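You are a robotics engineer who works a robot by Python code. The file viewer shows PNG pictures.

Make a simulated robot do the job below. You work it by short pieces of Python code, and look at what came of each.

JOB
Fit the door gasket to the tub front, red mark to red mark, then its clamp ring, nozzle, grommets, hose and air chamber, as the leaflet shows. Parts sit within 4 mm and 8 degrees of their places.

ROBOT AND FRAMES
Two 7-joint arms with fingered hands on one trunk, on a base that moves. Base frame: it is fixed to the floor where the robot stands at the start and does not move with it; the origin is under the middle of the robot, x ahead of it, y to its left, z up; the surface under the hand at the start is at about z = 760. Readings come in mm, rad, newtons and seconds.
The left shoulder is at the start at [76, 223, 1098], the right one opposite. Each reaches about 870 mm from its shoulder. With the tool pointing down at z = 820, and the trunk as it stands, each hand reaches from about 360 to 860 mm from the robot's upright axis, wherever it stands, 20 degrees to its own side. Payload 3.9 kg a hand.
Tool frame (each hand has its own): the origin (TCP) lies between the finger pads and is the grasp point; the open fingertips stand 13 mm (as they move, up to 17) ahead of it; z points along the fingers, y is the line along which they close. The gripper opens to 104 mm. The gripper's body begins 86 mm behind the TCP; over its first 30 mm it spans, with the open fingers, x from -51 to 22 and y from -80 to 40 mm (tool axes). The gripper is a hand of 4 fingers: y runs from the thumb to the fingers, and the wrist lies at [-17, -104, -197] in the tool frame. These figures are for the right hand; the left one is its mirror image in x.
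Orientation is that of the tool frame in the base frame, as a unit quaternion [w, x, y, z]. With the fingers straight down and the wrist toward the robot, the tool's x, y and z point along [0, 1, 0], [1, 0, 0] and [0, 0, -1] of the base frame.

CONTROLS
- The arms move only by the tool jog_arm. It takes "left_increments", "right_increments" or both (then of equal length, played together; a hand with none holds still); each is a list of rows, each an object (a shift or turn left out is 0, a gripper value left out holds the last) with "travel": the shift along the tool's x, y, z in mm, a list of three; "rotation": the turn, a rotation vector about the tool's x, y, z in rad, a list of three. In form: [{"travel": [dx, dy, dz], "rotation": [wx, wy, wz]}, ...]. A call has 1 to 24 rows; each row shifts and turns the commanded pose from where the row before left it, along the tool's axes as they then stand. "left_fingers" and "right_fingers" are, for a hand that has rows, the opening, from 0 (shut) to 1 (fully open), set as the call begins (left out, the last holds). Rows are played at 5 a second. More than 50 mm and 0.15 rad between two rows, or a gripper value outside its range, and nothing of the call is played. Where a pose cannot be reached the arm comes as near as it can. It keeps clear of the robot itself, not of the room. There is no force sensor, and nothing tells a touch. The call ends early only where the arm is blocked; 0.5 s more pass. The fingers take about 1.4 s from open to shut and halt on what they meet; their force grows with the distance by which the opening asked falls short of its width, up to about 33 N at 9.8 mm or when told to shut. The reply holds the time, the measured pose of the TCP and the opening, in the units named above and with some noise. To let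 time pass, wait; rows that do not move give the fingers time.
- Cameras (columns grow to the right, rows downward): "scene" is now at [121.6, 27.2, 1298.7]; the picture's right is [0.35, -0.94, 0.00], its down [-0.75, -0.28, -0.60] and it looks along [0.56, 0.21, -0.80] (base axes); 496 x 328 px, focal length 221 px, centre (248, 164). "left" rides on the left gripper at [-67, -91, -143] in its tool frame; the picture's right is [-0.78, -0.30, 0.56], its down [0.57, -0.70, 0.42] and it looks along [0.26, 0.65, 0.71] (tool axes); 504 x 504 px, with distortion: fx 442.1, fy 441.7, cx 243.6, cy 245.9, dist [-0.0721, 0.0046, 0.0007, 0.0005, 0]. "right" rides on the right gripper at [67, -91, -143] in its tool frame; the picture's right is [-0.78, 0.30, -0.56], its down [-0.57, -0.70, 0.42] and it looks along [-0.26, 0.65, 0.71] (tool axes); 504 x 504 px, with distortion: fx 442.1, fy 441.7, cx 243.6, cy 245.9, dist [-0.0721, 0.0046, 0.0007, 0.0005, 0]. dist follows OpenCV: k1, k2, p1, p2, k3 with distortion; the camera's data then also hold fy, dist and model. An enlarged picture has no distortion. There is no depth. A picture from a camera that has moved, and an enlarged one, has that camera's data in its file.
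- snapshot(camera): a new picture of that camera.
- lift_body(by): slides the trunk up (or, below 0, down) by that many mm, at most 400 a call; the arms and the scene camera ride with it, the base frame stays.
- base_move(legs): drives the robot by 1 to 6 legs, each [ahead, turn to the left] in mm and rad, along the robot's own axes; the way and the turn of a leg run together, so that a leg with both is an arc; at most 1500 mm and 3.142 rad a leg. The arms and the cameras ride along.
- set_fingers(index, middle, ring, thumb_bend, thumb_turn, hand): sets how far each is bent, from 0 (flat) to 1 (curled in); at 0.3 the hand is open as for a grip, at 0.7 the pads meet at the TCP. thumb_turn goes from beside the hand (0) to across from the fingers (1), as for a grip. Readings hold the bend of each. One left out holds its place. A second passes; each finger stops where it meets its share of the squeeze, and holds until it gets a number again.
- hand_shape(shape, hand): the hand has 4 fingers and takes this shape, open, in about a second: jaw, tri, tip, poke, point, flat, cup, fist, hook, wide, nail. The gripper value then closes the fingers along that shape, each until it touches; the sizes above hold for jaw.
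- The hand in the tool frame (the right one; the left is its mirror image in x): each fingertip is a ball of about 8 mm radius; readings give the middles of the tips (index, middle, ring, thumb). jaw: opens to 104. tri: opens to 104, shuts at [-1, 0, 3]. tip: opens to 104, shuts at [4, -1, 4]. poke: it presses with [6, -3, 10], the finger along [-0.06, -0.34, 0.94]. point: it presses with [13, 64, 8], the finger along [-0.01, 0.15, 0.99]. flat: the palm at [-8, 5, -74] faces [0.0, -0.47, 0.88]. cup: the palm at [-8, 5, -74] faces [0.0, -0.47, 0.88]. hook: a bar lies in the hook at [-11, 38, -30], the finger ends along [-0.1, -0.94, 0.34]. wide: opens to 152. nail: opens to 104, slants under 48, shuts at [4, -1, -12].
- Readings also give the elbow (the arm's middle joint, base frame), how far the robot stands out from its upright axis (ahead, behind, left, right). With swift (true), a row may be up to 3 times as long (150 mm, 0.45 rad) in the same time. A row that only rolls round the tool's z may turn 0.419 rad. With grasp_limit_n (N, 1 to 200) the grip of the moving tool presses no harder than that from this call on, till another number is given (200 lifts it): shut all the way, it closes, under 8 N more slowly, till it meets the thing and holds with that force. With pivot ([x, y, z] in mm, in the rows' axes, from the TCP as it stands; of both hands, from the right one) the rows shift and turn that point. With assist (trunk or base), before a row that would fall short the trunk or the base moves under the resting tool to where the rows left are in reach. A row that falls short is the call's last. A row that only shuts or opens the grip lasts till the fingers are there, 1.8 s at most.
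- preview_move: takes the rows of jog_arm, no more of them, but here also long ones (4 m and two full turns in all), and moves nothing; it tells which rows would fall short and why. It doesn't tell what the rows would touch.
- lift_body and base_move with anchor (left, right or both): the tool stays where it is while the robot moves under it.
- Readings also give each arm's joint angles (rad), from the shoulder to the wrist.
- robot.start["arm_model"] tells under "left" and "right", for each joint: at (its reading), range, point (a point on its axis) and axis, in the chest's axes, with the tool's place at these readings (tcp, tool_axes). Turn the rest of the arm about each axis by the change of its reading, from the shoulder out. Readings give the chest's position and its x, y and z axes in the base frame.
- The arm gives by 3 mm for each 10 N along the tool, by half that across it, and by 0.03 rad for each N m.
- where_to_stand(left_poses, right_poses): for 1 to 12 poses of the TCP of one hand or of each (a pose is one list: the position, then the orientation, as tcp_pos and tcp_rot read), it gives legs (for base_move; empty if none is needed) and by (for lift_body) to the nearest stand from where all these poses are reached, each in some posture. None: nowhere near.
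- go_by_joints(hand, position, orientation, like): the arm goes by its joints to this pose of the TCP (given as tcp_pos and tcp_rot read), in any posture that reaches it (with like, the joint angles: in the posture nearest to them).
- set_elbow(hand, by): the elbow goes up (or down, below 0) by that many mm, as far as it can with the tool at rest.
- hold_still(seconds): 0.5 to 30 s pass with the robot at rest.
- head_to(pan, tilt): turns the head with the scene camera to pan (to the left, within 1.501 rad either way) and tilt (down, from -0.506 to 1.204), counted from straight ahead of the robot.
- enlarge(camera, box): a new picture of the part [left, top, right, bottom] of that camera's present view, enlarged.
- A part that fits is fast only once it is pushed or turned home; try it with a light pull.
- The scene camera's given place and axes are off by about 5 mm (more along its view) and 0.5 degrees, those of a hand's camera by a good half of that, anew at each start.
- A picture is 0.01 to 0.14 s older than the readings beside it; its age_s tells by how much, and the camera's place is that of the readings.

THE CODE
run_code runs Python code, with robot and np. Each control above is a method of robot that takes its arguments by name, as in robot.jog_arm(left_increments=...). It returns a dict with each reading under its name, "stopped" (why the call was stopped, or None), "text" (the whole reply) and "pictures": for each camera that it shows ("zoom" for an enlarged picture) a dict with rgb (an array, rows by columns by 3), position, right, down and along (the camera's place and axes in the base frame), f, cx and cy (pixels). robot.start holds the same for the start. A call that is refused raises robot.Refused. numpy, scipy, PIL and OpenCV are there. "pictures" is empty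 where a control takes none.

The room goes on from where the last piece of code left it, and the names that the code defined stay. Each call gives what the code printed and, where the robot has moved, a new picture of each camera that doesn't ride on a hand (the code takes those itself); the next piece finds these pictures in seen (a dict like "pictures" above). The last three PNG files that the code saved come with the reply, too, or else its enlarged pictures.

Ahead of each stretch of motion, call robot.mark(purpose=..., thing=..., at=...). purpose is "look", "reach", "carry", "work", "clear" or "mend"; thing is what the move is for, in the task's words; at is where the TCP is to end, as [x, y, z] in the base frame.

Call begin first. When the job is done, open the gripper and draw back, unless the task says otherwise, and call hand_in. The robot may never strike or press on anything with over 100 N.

Request:
begin()

```text
The code runs in /workdir/runs/start0.
time: 0.0
left_tcp_pos: [439.0, 443.5, 1106.5]
left_tcp_rot: [-0.001, 0.707, 0.708, 0.001]
left_gripper_width: 103.7
left_shape: jaw
left_bend: [0.3, 0.3, 0.3, 0.3, 0.98]
left_fingertips: [[-11.5, 59.0, 2.7], [11.6, 60.5, 4.1], [35.2, 59.7, 0.1], [0.8, -60.4, 0.6]]
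left_joint angles: [0.312, 1.105, 0.628, 2.143, 1.262, -2.009, 0.354]
left_elbow: [157.2, 482.5, 998.5]
right_tcp_pos: [500.7, 69.7, 1124.3]
right_tcp_rot: [0.0, 0.707, 0.707, 0.0]
right_gripper_width: 103.7
right_shape: jaw
right_bend: [0.3, 0.3, 0.3, 0.3, 0.98]
right_fingertips: [[12.7, 58.4, 3.5], [-10.9, 60.0, 4.9], [-35.3, 59.1, -0.2], [-0.7, -60.1, 1.1]]
right_joint angles: [1.874, 0.723, -1.075, 1.571, -1.792, 1.689, -1.923]
right_elbow: [348.0, -277.8, 1241.4]
trunk travel left (down, up): [-550.0, 390.0]
robot x, y, heading: [1.3, 0.3, -0.0]
stands out: [578.0, 235.0, 559.0, 345.0]
chest position: [0.5, 0.3, 1096.8]
chest axes: [[1.0, 0.0, -0.0002], [0.0, 1.0, -0.0002], [0.0002, 0.0002, 1.0]]
head pan, tilt: [0.361, 0.925]
at 0 s; pictures: scene
```

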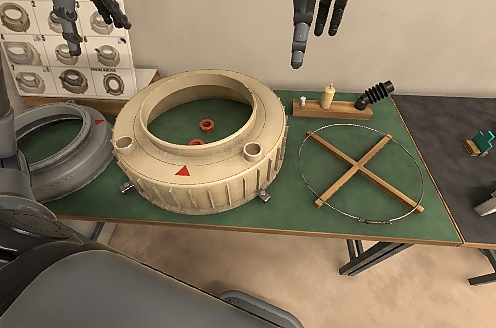

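```python
import numpy as np, json
from PIL import Image
print({k:(v if k!='pictures' else list(v.keys())) for k,v in robot.start.items() if k!='text'})
r=robot.enlarge(camera='scene',box=[0,0,150,100])
z=r['pictures']['zoom']
print(z['rgb'].shape, {k:v for k,v in z.items() if k!='rgb'})
Image.fromarray(z['rgb']).save('a.png')
r=robot.enlarge(camera='scene',box=[280,60,420,150])
Image.fromarray(r['pictures']['zoom']['rgb']).save('b.png')
r=robot.enlarge(camera='scene',box=[95,55,305,225])
Image.fromarray(r['pictures']['zoom']['rgb']).save('c.png')
```

```text
{'stopped': None, 'time': 0.0, 'left_tcp_pos': [439.0, 443.5, 1106.5], 'left_tcp_rot': [-0.001, 0.707, 0.708, 0.001], 'left_gripper_width': 103.7, 'left_shape': 'jaw', 'left_bend': [0.3, 0.3, 0.3, 0.3, 0.98], 'left_fingertips': [[-11.5, 59.0, 2.7], [11.6, 60.5, 4.1], [35.2, 59.7, 0.1], [0.8, -60.4, 0.6]], 'left_joint angles': [0.312, 1.105, 0.628, 2.143, 1.262, -2.009, 0.354], 'left_elbow': [157.2, 482.5, 998.5], 'right_tcp_pos': [500.7, 69.7, 1124.3], 'right_tcp_rot': [0.0, 0.707, 0.707, 0.0], 'right_gripper_width': 103.7, 'right_shape': 'jaw', 'right_bend': [0.3, 0.3, 0.3, 0.3, 0.98], 'right_fingertips': [[12.7, 58.4, 3.5], [-10.9, 60.0, 4.9], [-35.3, 59.1, -0.2], [-0.7, -60.1, 1.1]], 'right_joint angles': [1.874, 0.723, -1.075, 1.571, -1.792, 1.689, -1.923], 'right_elbow': [348.0, -277.8, 1241.4], 'trunk travel left (down, up)': [-550.0, 390.0], 'robot x, y, heading': [1.3, 0.3, -0.0], 'stands out': [578.0, 235.0, 559.0, 345.0], 'chest position': [0.5, 0.3, 1096.8], 'chest axes': [[1.0, 0.0, -0.0002], [0.0, 1.0, -0.0002], [0.0002, 0.0002, 1.0]], 'head pan, tilt': [0.361, 0.925], 'pictures': ['scene', 'right', 'left'], 'arm_model': {'left': {'at': [0.31154, 1.10514, 0.62745, 2.14326, 1.26187, -2.00852, 0.3536], 'range':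 [[-1.15192, 2.96706], [-0.40143, 2.56563], [-2.56563, 2.56563], [0.03491, 2.51327], [-2.86234, 2.86234], [-2.00713, 2.00713], [-3.00197, 3.00197]], 'point': [[69.8, 153.4, 0.1], [76.1, 222.6, 1.1], [94.6, 299.2, -35.1], [156.7, 484.0, -97.4], [218.5, 475.1, -3.2], [333.6, 460.1, 206.7], [366.7, 460.1, 162.7]], 'axis': [[0.0, -0.9553, -0.2957], [0.9518, -0.0906, 0.293], [-0.2125, -0.8837, 0.417], [0.7379, -0.4249, -0.5244], [-0.4234, 0.3137, -0.8499], [-0.2765, -0.9381, -0.2086], [-0.6019, -0.0002, 0.7985]], 'slides': [False, False, False, False, False, False, False], 'tcp': [438.1, 443.3, 10.1], 'tool_axes': [[-0.0001, 1.0, 0.0001], [1.0, 0.0001, 0.0002], [0.0002, 0.0001, -1.0]]}, 'right': {'at': [1.87466, 0.72222, -1.0746, 1.5701, -1.79315, 1.68913, -1.92265], 'range': [[-1.15192, 2.96706], [-0.40143, 2.56563], [-2.56563, 2.56563], [0.03491, 2.51327], [-2.86234, 2.86234], [-2.00713, 2.00713], [-3.00197, 3.00197]], 'point': [[69.8, -153.7, 0.1], [89.4, -215.3, 25.5], [164.9, -242.3, 58.7], [347.1, -277.5, 144.9], [395.0, -185.1, 189.1], [395.7, 52.1, 223.9], [428.8, 52.2, 180.0]], 'axis': [[0.0, -0.9554, 0.2954], [0.2993, -0.2818, -0.9116], [0.8703, -0.311, 0.3819], [-0.4495, -0.1844, 0.8741], [0.202, 0.9322, 0.3005], [-0.7497, 0.3446, -0.565], [0.602, 0.0003, -0.7985]], 'slides': [False, False, False, False, False, False, False], 'tcp': [500.2, 69.0, 27.4], 'tool_axes': [[-0.0003, 1.0, 0.0002], [1.0, 0.0003, 0.0002], [0.0002, 0.0002, -1.0]]}}}
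(328, 496, 3) {'position': array([ 121.6,   27.2, 1298.7]), 'right': array([ 3.537e-01, -9.353e-01,  1.000e-04]), 'down': array([-0.7466, -0.2824, -0.6023]), 'along': array([ 0.5634,  0.213 , -0.7983]), 'f': 724.5, 'cx': 813.4, 'cy': 537.9, 'age_s': 0.107}
at 0 s; pictures: a.png, b.png, c.png
```

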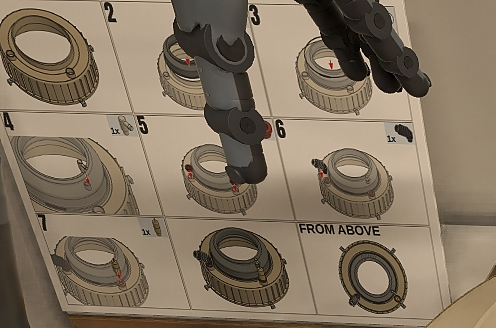

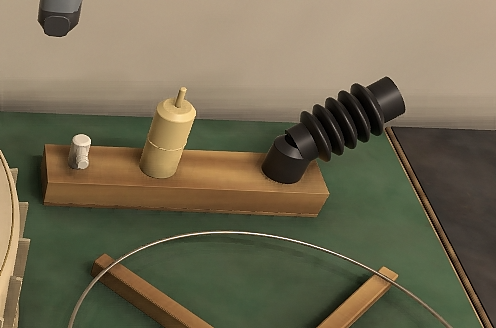

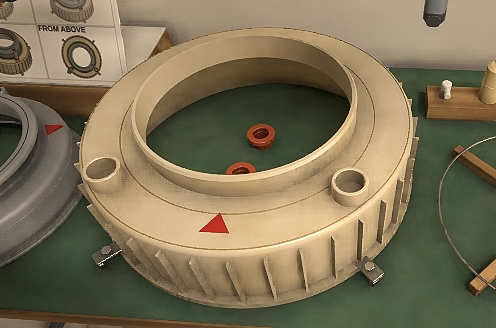

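```python
def save(p,name,scale=1):
    im=Image.fromarray(p['rgb'])
    if scale!=1: im=im.resize((int(im.width*scale),int(im.height*scale)),Image.LANCZOS)
    im.save(name)
def info(p): return {k:(np.round(v,4).tolist() if isinstance(v,np.ndarray) else v) for k,v in p.items() if k!='rgb'}
for c in ['left','right']:
    r=robot.snapshot(camera=c); p=r['pictures'][c]; print(info(p)); save(p,c+'.png',1.5)
print(r['text'])
```

```text
{'position': [349.0, 375.9, 1249.1], 'right': [-0.2957, -0.7766, -0.5563], 'down': [-0.7018, 0.5717, -0.425], 'along': [0.6479, 0.2649, -0.7141], 'f': 442.1, 'cx': 243.6, 'cy': 245.9, 'fy': 441.7, 'dist': [-0.0721, 0.0046, 0.0007, 0.0005, 0.0], 'model': 'radial', 'age_s': 0.098}
{'position': [410.9, 136.6, 1267.4], 'right': [0.2956, -0.7755, 0.5579], 'down': [-0.7015, -0.5727, -0.4243], 'along': [0.6485, -0.266, -0.7131], 'f': 442.1, 'cx': 243.6, 'cy': 245.9, 'fy': 441.7, 'dist': [-0.0721, 0.0046, 0.0007, 0.0005, 0.0], 'model': 'radial', 'age_s': 0.086}
taken
at 0 s; pictures: left.png, right.png
```

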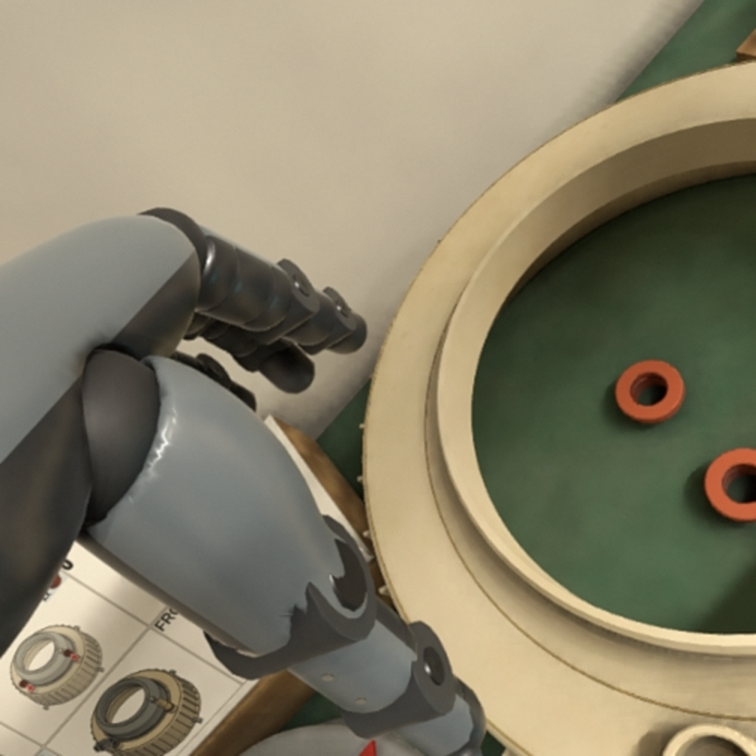

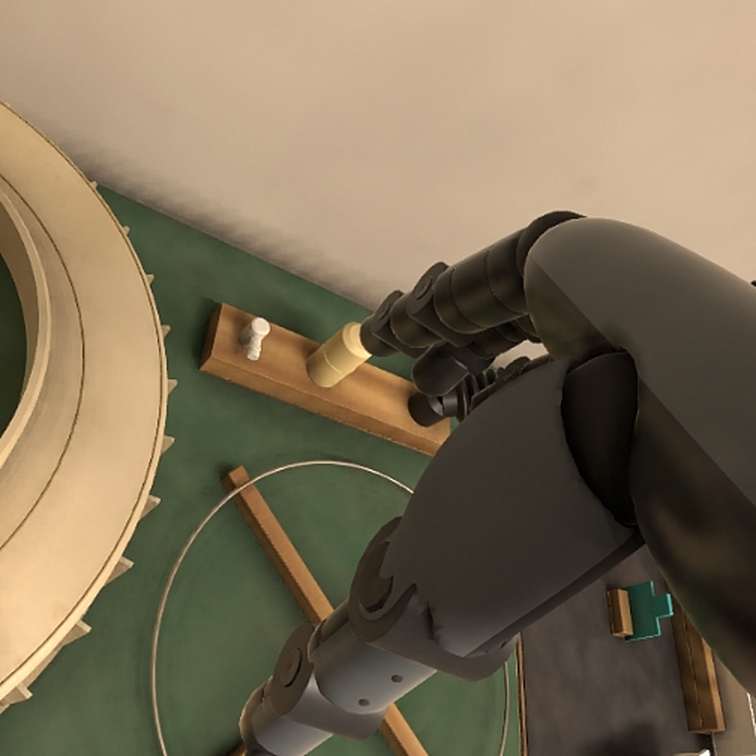

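```python
S0=robot.snapshot(camera='scene')['pictures']['scene']
Z0={}
for nm,box in dict(ring=[290,115,435,235],hold=[285,75,400,125],noz=[292,88,316,112],cham=[312,78,348,114],hose=[348,72,404,118],tubL=[100,60,210,220],tubR=[190,60,300,220],grom=[175,108,235,152],scr=[350,205,400,235]).items():
    Z0[nm]=robot.enlarge(camera='scene',box=box)['pictures']['zoom']
robot.mark(purpose='look',thing='leaflet and door gasket')
r=robot.head_to(pan=0.85,tilt=0.75)
print(r['text'])
```

```text
time: 1.3
left_tcp_pos: [439.0, 443.5, 1106.5]
left_tcp_rot: [-0.001, 0.707, 0.708, 0.001]
left_gripper_width: 103.7
left_shape: jaw
left_bend: [0.3, 0.3, 0.3, 0.3, 0.98]
left_fingertips: [[-11.5, 59.0, 2.7], [11.6, 60.5, 4.1], [35.2, 59.7, 0.1], [0.8, -60.4, 0.6]]
left_joint angles: [0.312, 1.105, 0.628, 2.143, 1.262, -2.009, 0.354]
left_elbow: [157.2, 482.5, 998.5]
right_tcp_pos: [500.7, 69.7, 1124.4]
right_tcp_rot: [0.0, 0.707, 0.707, 0.0]
right_gripper_width: 103.7
right_shape: jaw
right_bend: [0.3, 0.3, 0.3, 0.3, 0.98]
right_fingertips: [[12.7, 58.4, 3.5], [-10.9, 60.0, 4.9], [-35.3, 59.1, -0.2], [-0.7, -60.1, 1.1]]
right_joint angles: [1.874, 0.723, -1.075, 1.571, -1.792, 1.689, -1.923]
right_elbow: [348.0, -277.8, 1241.4]
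trunk travel left (down, up): [-550.0, 390.0]
robot x, y, heading: [1.3, 0.3, -0.0]
stands out: [578.0, 235.0, 559.0, 345.0]
chest position: [0.5, 0.3, 1096.8]
chest axes: [[1.0, 0.0, -0.0002], [0.0, 1.0, -0.0002], [0.0002, 0.0002, 1.0]]
head pan, tilt: [0.85, 0.75]
at 1 s; pictures: scene, 014_zoom.png, 015_zoom.png, 016_zoom.png
```

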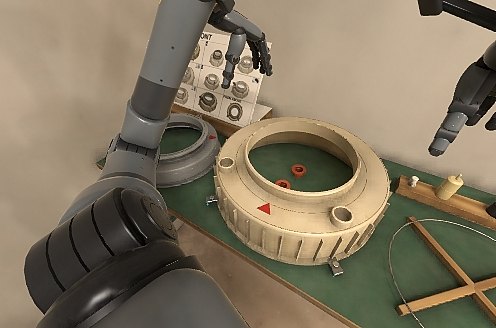

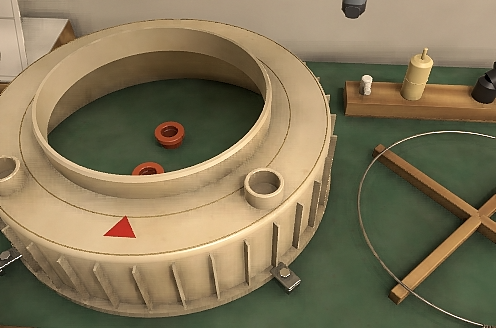

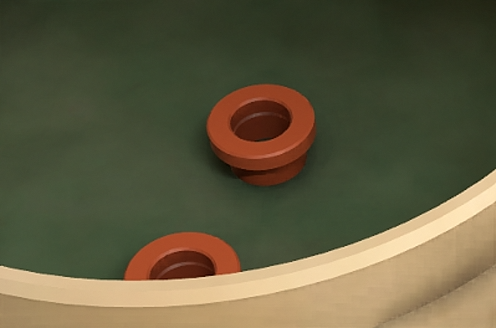

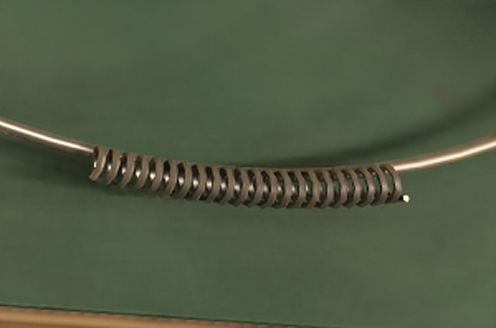

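```python
S1=seen['scene']
def zoom(box,cam='scene',name=None,scale=2):
    p=robot.enlarge(camera=cam,box=[float(b) for b in box])['pictures']['zoom']
    if name: save(p,name,scale)
    return p
print(info(S1))
Z1={}
Z1['leaf']=zoom([160,25,290,130],name='a.png')
Z1['gask']=zoom([125,105,245,195],name='b.png')
Z1['tub']=zoom([200,105,400,280],name='c.png')
```

```text
{'position': [106.6, 64.4, 1312.7], 'right': [0.7509, -0.6604, 0.0], 'down': [-0.4508, -0.5126, -0.7307], 'along': [0.4825, 0.5487, -0.6827], 'f': 220.9, 'cx': 248.0, 'cy': 164.0, 'age_s': 0.11}
at 1 s; pictures: a.png, b.png, c.png
```

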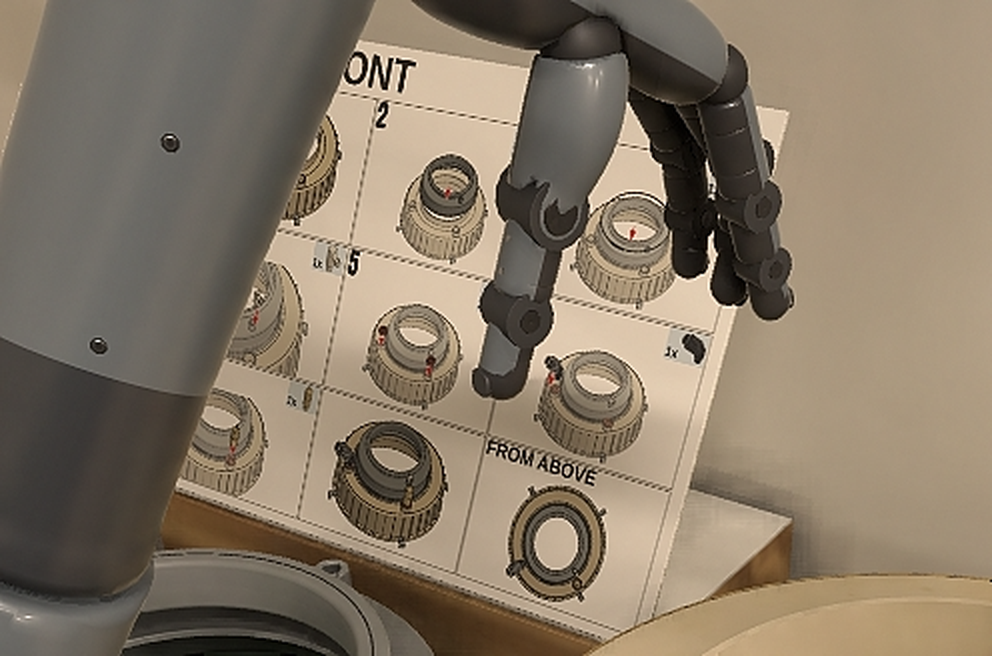

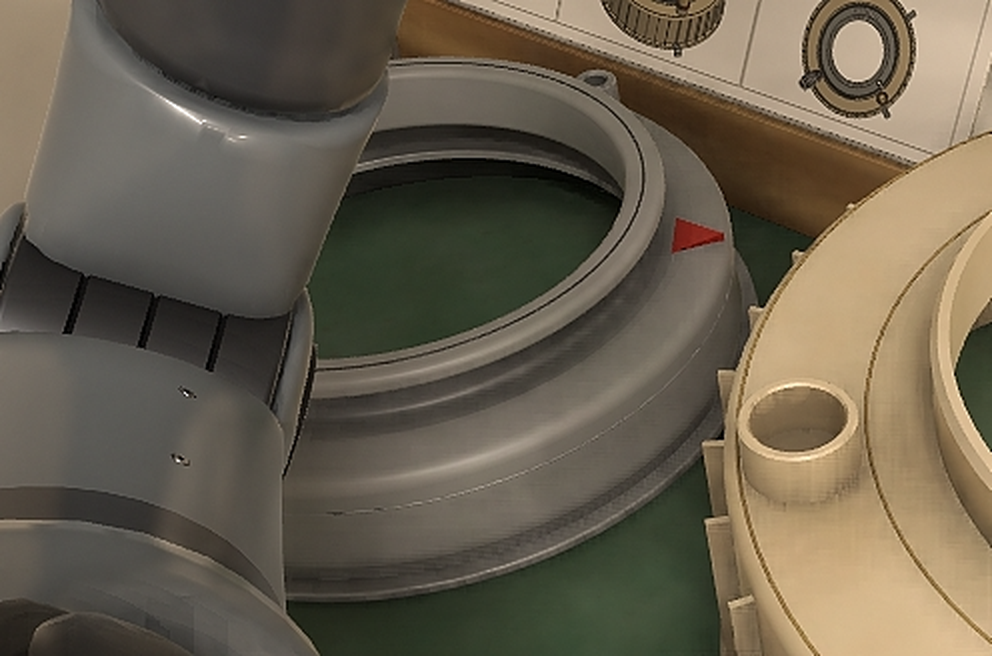

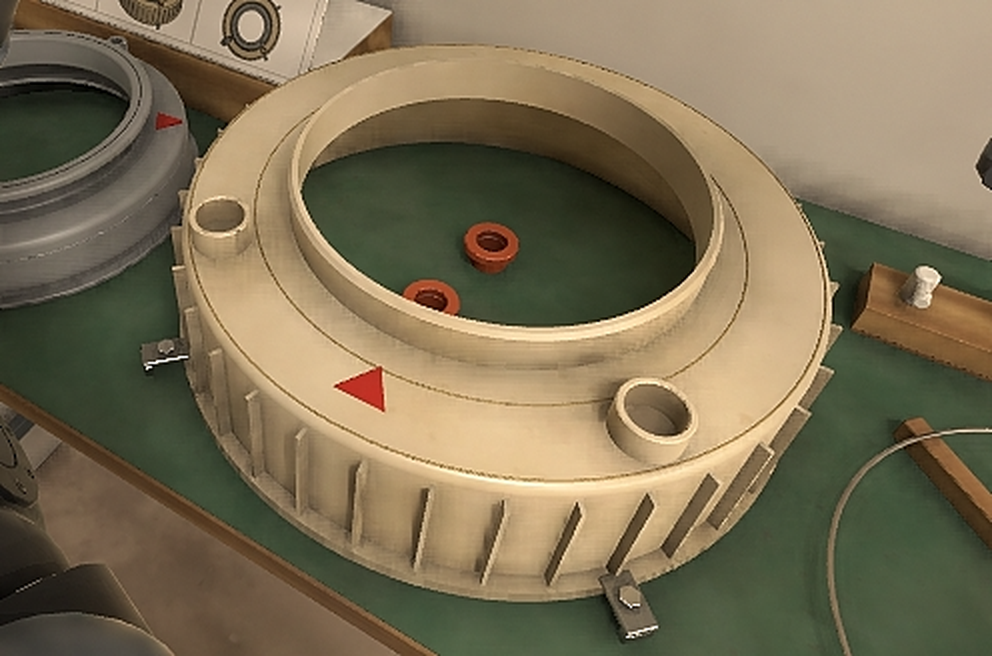

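```python
zoom([200,35,270,80],name='a.png')
zoom([195,58,255,98],name='b.png')
zoom([192,80,262,126],name='c.png')
```

```text
at 1 s; pictures: a.png, b.png, c.png
```

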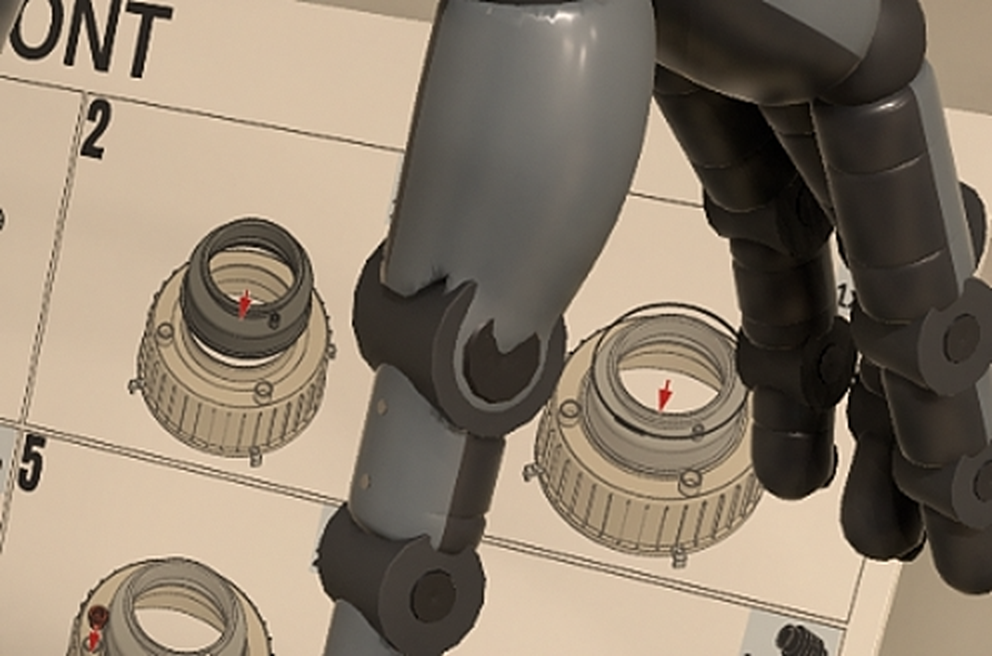

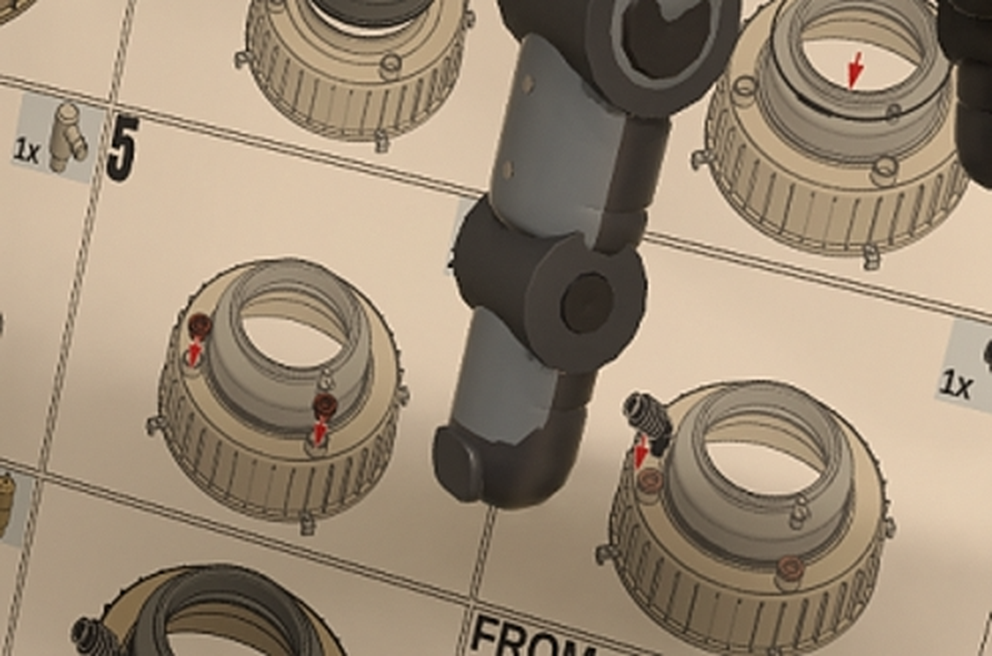

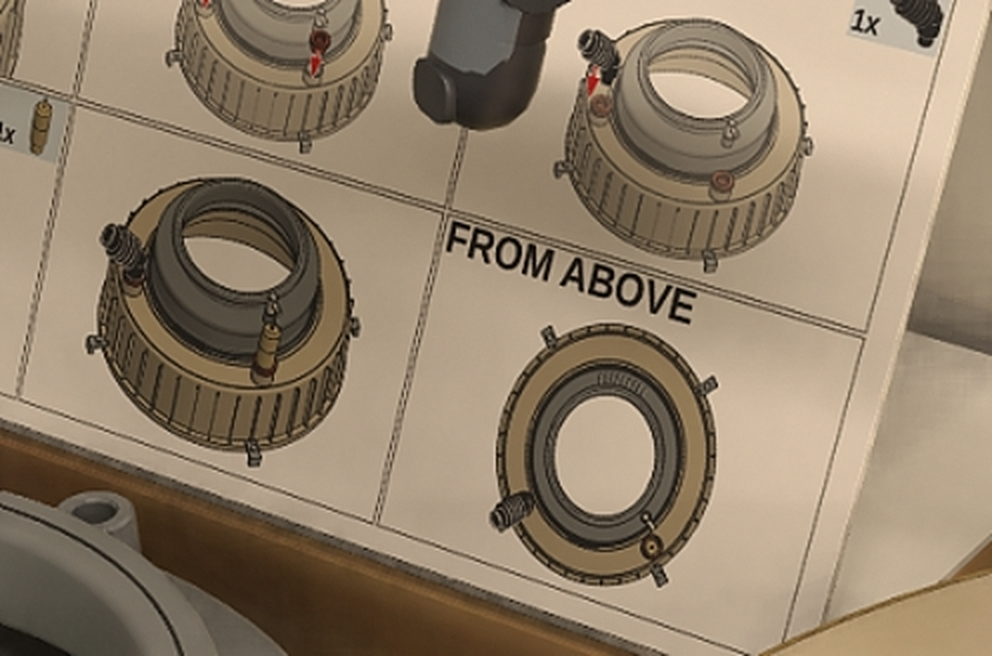

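```python
Z1['above']=zoom([214,98,256,125],name='a.png')
Z1['fin']=zoom([188,88,230,116],name='b.png')
Z1['p47']=zoom([172,58,222,112],name='c.png')
```

```text
at 1 s; pictures: a.png, b.png, c.png
```

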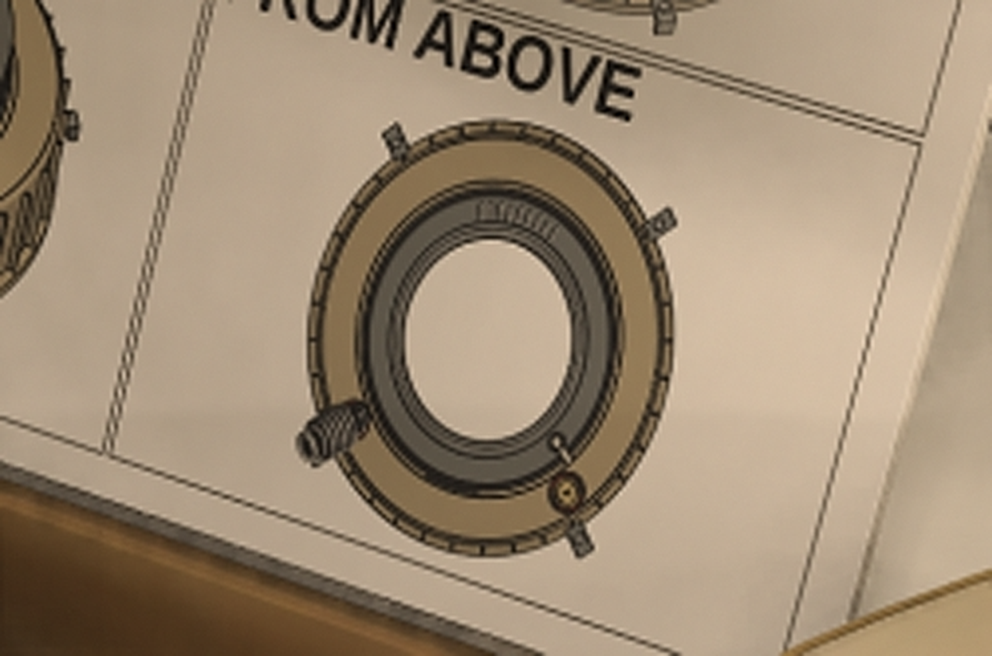

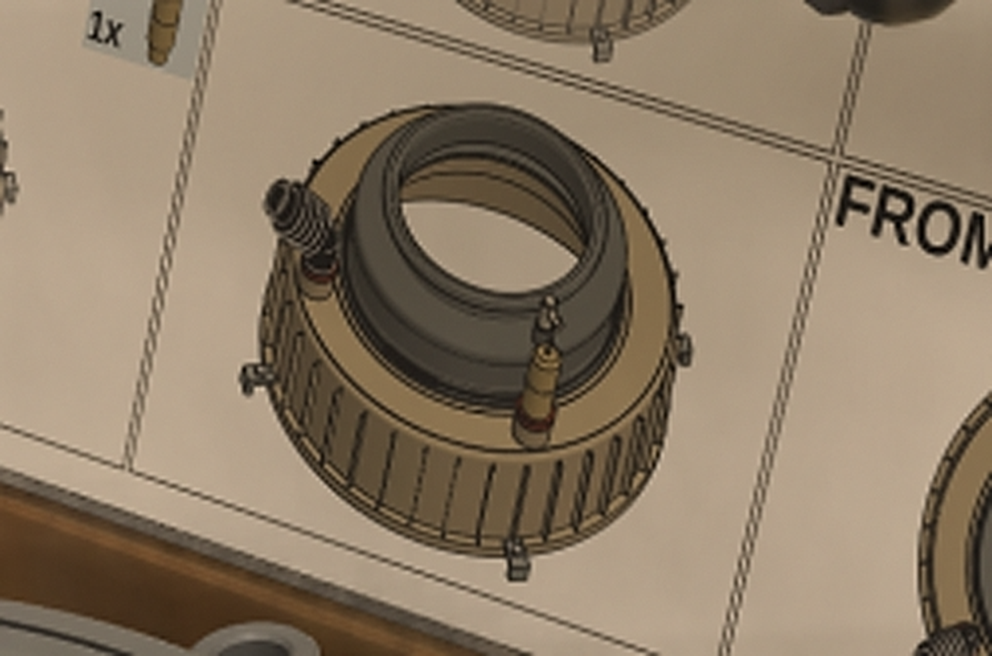

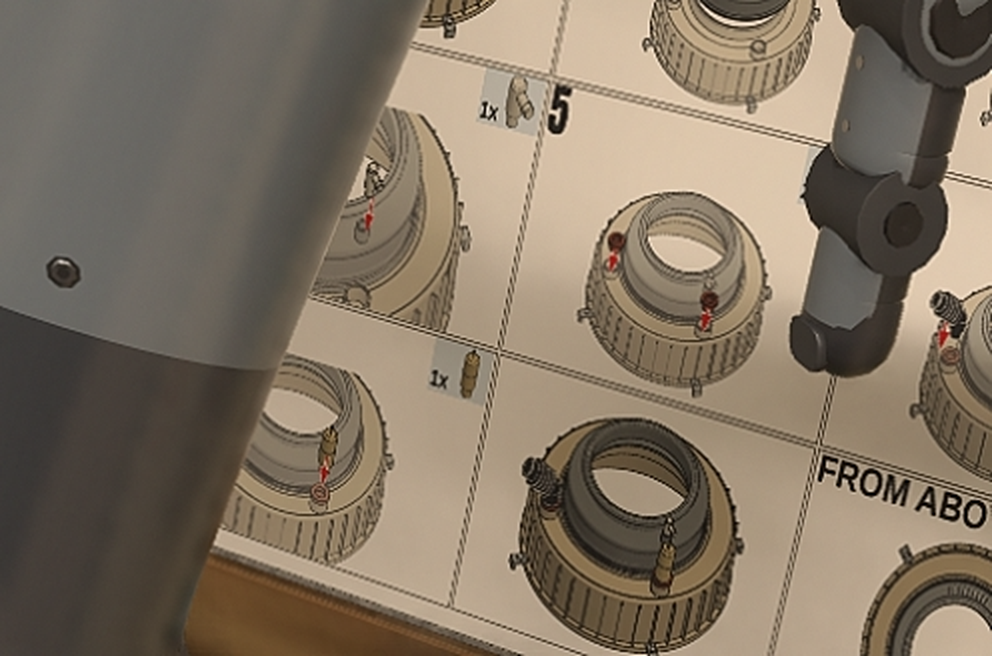

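```python
import cv2, pickle
from scipy.optimize import least_squares
from scipy.spatial.transform import Rotation as Rot
def ray(p,u,v):
    f=p['f']; fy=p.get('fy',f)
    if p.get('dist') is not None and np.any(p['dist']):
        K=np.array([[f,0,p['cx']],[0,fy,p['cy']],[0,0,1.]])
        x,y=cv2.undistortPoints(np.array([[[u,v]]],float),K,np.array(p['dist'],float))[0,0]
    else:
        x=(u-p['cx'])/f; y=(v-p['cy'])/fy
    d=np.array(p['along'])+x*np.array(p['right'])+y*np.array(p['down'])
    return np.array(p['position'],float), d/np.linalg.norm(d)
def proj(p,X):
    X=np.atleast_2d(np.array(X,float))-np.array(p['position'])
    zc=X@np.array(p['along']); x=X@np.array(p['right'])/zc; y=X@np.array(p['down'])/zc
    f=p['f']; fy=p.get('fy',f)
    if p.get('dist') is not None and np.any(p['dist']):
        k1,k2,p1,p2,k3=p['dist']; r2=x*x+y*y; g=1+k1*r2+k2*r2**2+k3*r2**3
        x,y=x*g+2*p1*x*y+p2*(r2+2*x*x), y*g+p1*(r2+2*y*y)+2*p2*x*y
    return np.stack([p['cx']+f*x,p['cy']+fy*y],1)
def onz(p,u,v,z):
    o,d=ray(p,u,v); return o+d*(z-o[2])/d[2]
def tri(obs):
    A=np.zeros((3,3)); b=np.zeros(3); L=[]
    for p,u,v in obs:
        o,d=ray(p,u,v); M=np.eye(3)-np.outer(d,d); A+=M; b+=M@o; L.append((o,M))
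    X=np.linalg.solve(A,b)
    return X,[round(float(np.linalg.norm(M@(X-o))),2) for o,M in L]
L0=robot.snapshot(camera='left')['pictures']['left']; R0=robot.snapshot(camera='right')['pictures']['right']
Z1['Lg']=zoom([390,220,504,370],cam='left',name='a.png')
Z1['Rh']=zoom([120,180,320,320],cam='right',name='b.png')
Z1['Ll']=zoom([0,350,190,504],cam='left',name='c.png')
print(info(Z1['Lg']),Z1['Lg']['rgb'].shape)
```

```text
{'position': [349.0, 375.9, 1249.1], 'right': [-0.2957, -0.7766, -0.5563], 'down': [-0.7019, 0.5716, -0.4249], 'along': [0.6479, 0.2649, -0.7141], 'f': 1440.2, 'cx': -395.4, 'cy': 87.0, 'age_s': 0.101} (504, 504, 3)
at 1 s; pictures: a.png, b.png, c.png
```

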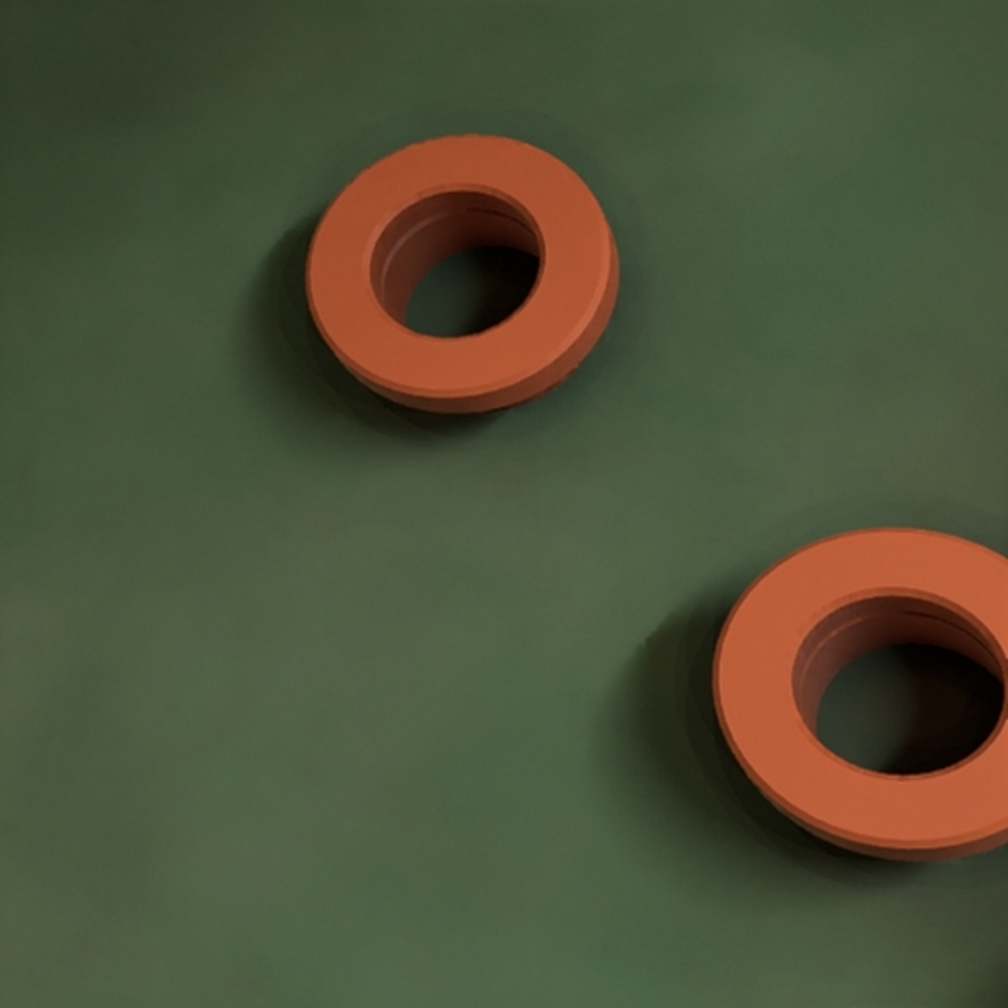

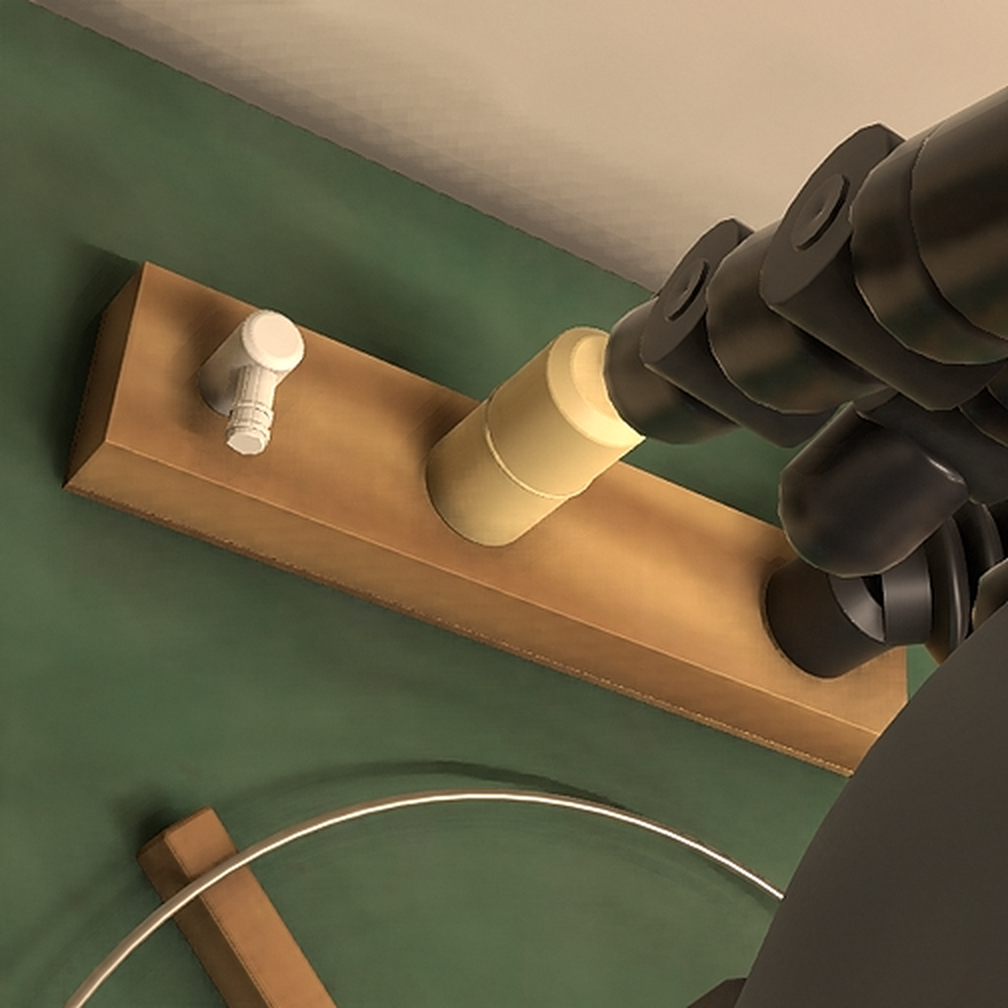

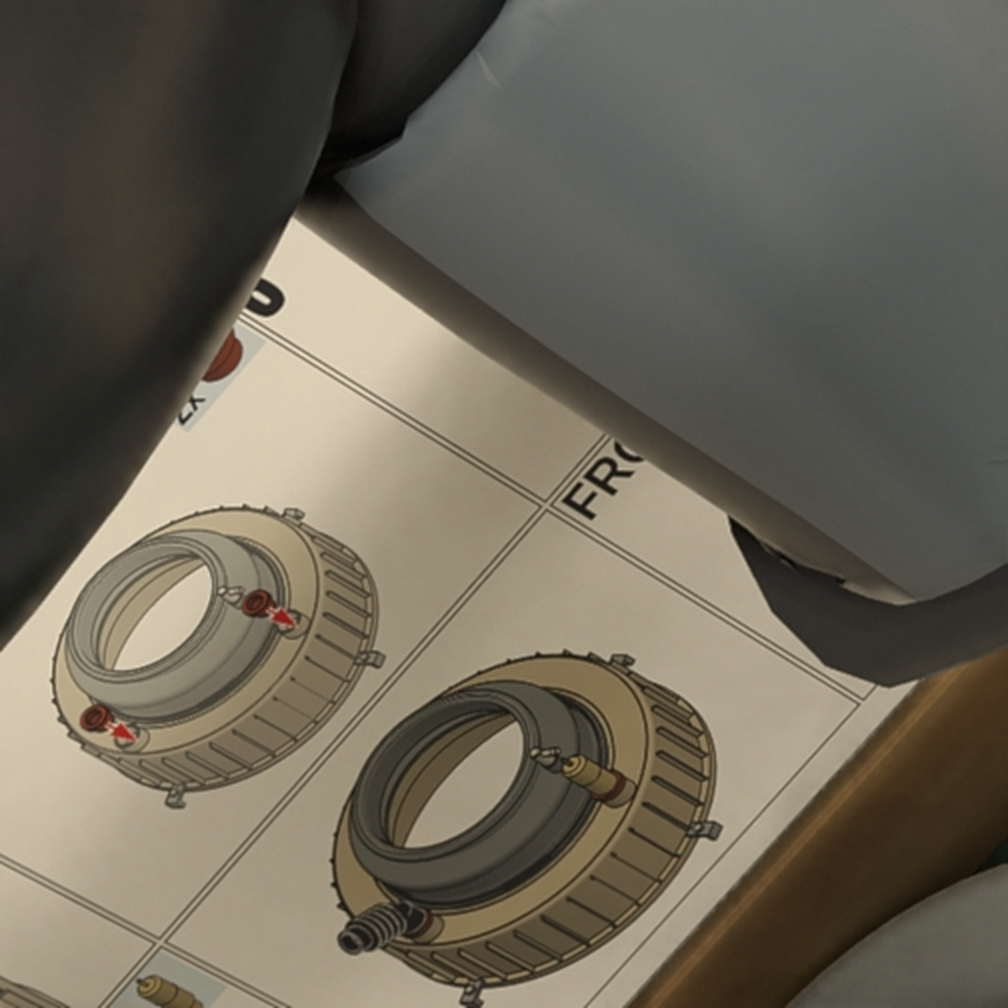

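```python
Z1['Lt1']=zoom([240,30,504,294],cam='left',name='a.png')
Z1['Lt2']=zoom([240,240,504,504],cam='left',name='b.png')
Z1['Rt1']=zoom([0,90,260,350],cam='right',name='c.png')
Z1['Rt2']=zoom([0,250,254,504],cam='right')
Z1['Rr']=zoom([90,250,350,504],cam='right')
```

```text
at 1 s; pictures: a.png, b.png, c.png
```

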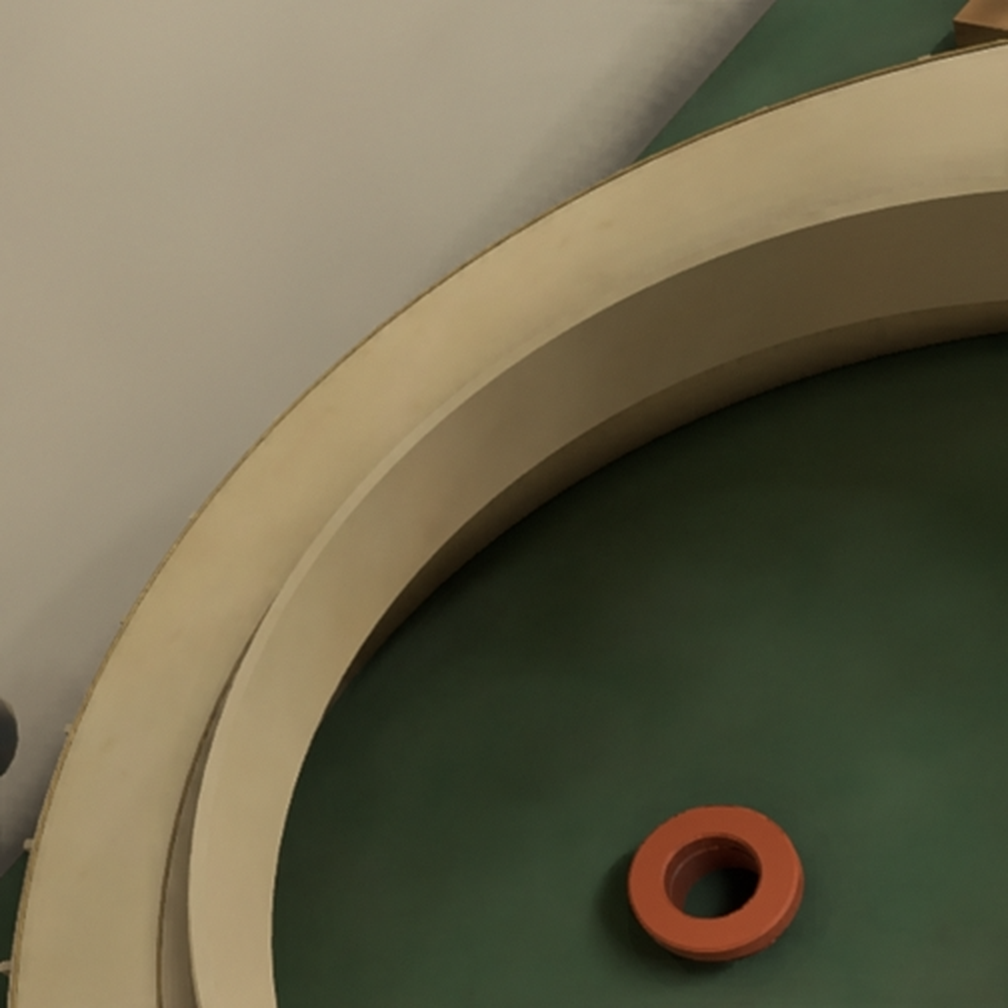

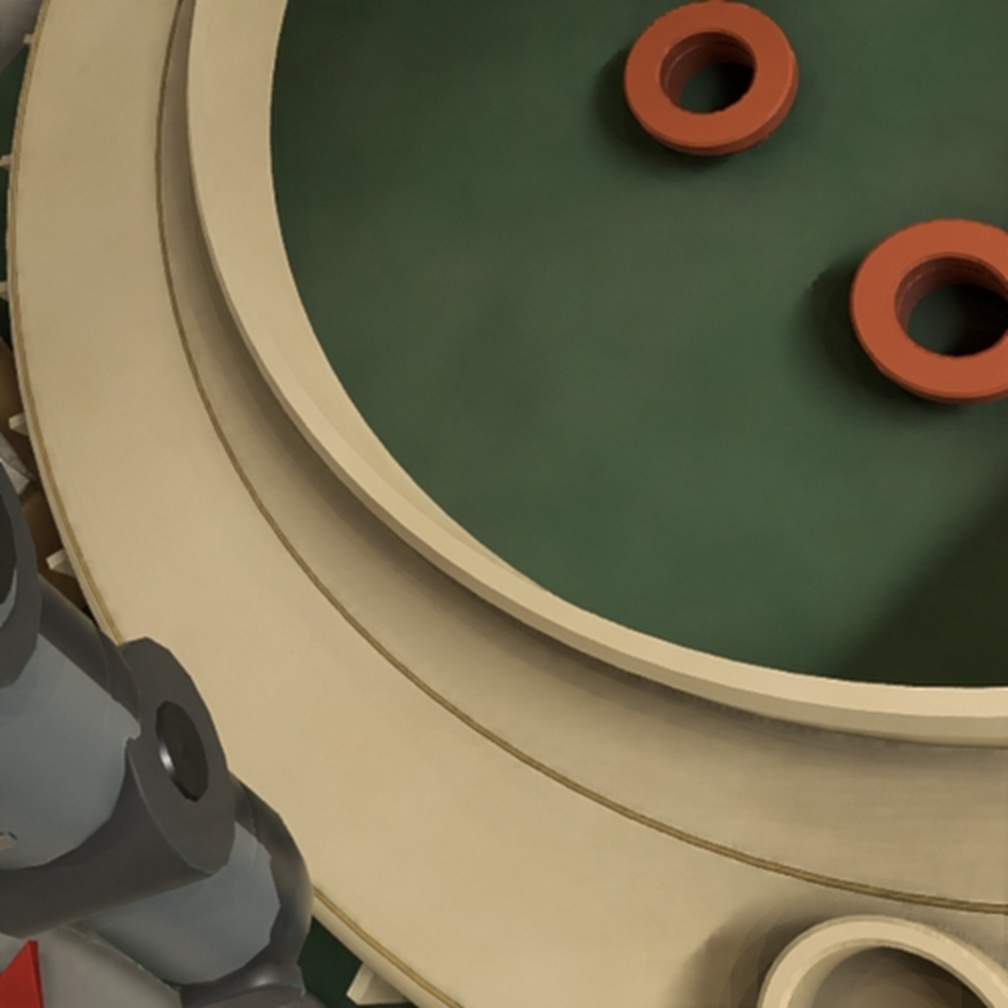

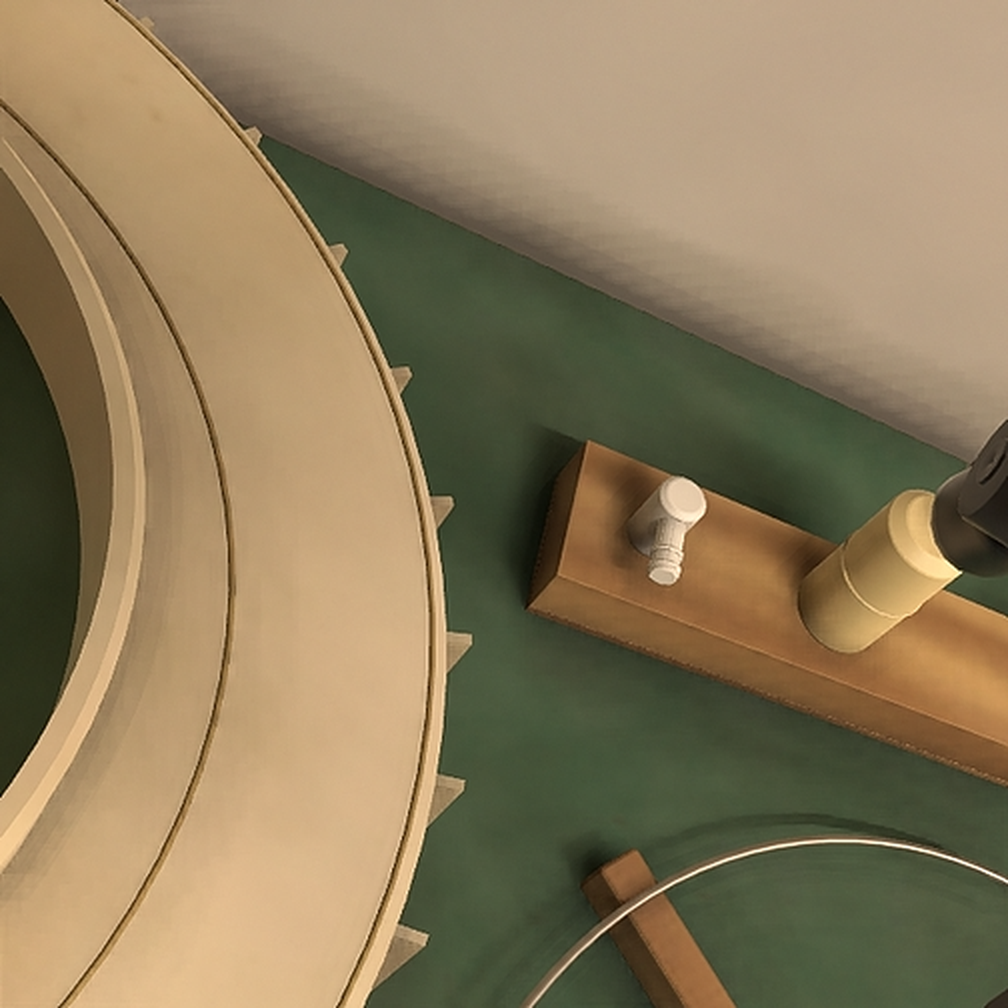

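```python
def fitcirc(obs,x0,fixz=None,fixr=None,verbose=True):
    def res(x):
        z=x[2] if fixz is None else fixz; r=x[3] if fixr is None else fixr
        out=[]
        for p,pts,s in obs:
            for u,v in pts:
                P=onz(p,u/s,v/s,z); out.append(np.hypot(P[0]-x[0],P[1]-x[1])-r)
        return np.array(out)
    o=least_squares(res,x0,loss='soft_l1')
    x=o.x.copy()
    if fixz is not None: x[2]=fixz
    if fixr is not None: x[3]=fixr
    if verbose: print(np.round(x,1),np.round(res(o.x),1))
    return x
scr=[(Z1['Lt2'],[(158,150),(185,350),(250,490),(350,615),(500,742),(700,843),(900,897),(1000,908)],2),
(Z1['Rt1'],[(5,105),(100,215),(180,350),(225,500),(230,620),(195,790),(130,915),(65,1000)],2),
(Z1['tub'],[(256,200),(290,305),(385,377),(520,405),(600,400),(700,358),(747,265)],2)]
fitcirc(scr,[500,280,880,170])
col=[(Z1['Lt1'],[(1000,191),(800,230),(600,312),(450,413),(350,520)],2),(Z1['Lt2'],[(600,615),(700,654),(850,682),(950,687)],2),
(Z1['Rt1'],[(113,480),(100,350),(50,230),(95,630),(50,730),(5,792)],2),(Z1['tub'],[(540,326),(400,296),(301,190),(713,215),(650,304)],2)]
fitcirc(col,[500,280,920,140])
print('grom far',tri([(Z1['Lg'],457/2,262/2),(Z0['grom'],261,119),(Z1['tub'],491/2,241/2)]))
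print('grom near',tri([(Z1['Lg'],900/2,683/2),(Z1['tub'],431/2,298/2)]))
print('holder corner',tri([(Z1['Rh'],146/2,262/2),(Z1['tub'],873/2,264/2)]),tri([(Z1['Rh'],66/2,486/2),(Z1['tub'],851/2,329/2)]))
print('nozzle top',tri([(Z1['Rh'],273/2,341/2),(Z1['tub'],927/2,272/2)]))
save(Z0['ring'],'a.png',2); save(Z0['hold'],'b.png',2); save(Z0['noz'],'c.png',2)
```

```text
[528.2 320.8 887.1 180.6] [ 0.9  1.3  0.7 -0.5 -0.5 -1.  -1.6 -2.3 -1.4 -1.6 -0.8  0.2  0.7  1.6
  1.1  0.3  1.7  3.   3.9 -0.9 -1.5 -0.9  0.6]
[532.6 322.4 913.7 148.9] [-1.  -1.  -0.5  0.1 -1.2 -0.   0.6  0.2 -0.1  0.1  0.7  0.4  1.8  1.9
  1.2 -5.4 -2.5  1.4  0.6 -3.8]
grom far (array([585.00232501, 349.96092318, 792.62558577]), [0.99, 1.2, 0.32])
grom near (array([492.05250069, 339.04575351, 794.38222054]), [0.33, 0.33])
holder corner (array([792.71259855, 111.5879776 , 806.80394797]), [0.94, 0.94]) (array([739.07227356,  94.93703414, 779.0499159 ]), [0.91, 0.91])
nozzle top (array([766.61430883,  77.08412057, 842.48376375]), [1.2, 1.2])
at 1 s; pictures: a.png, b.png, c.png
```

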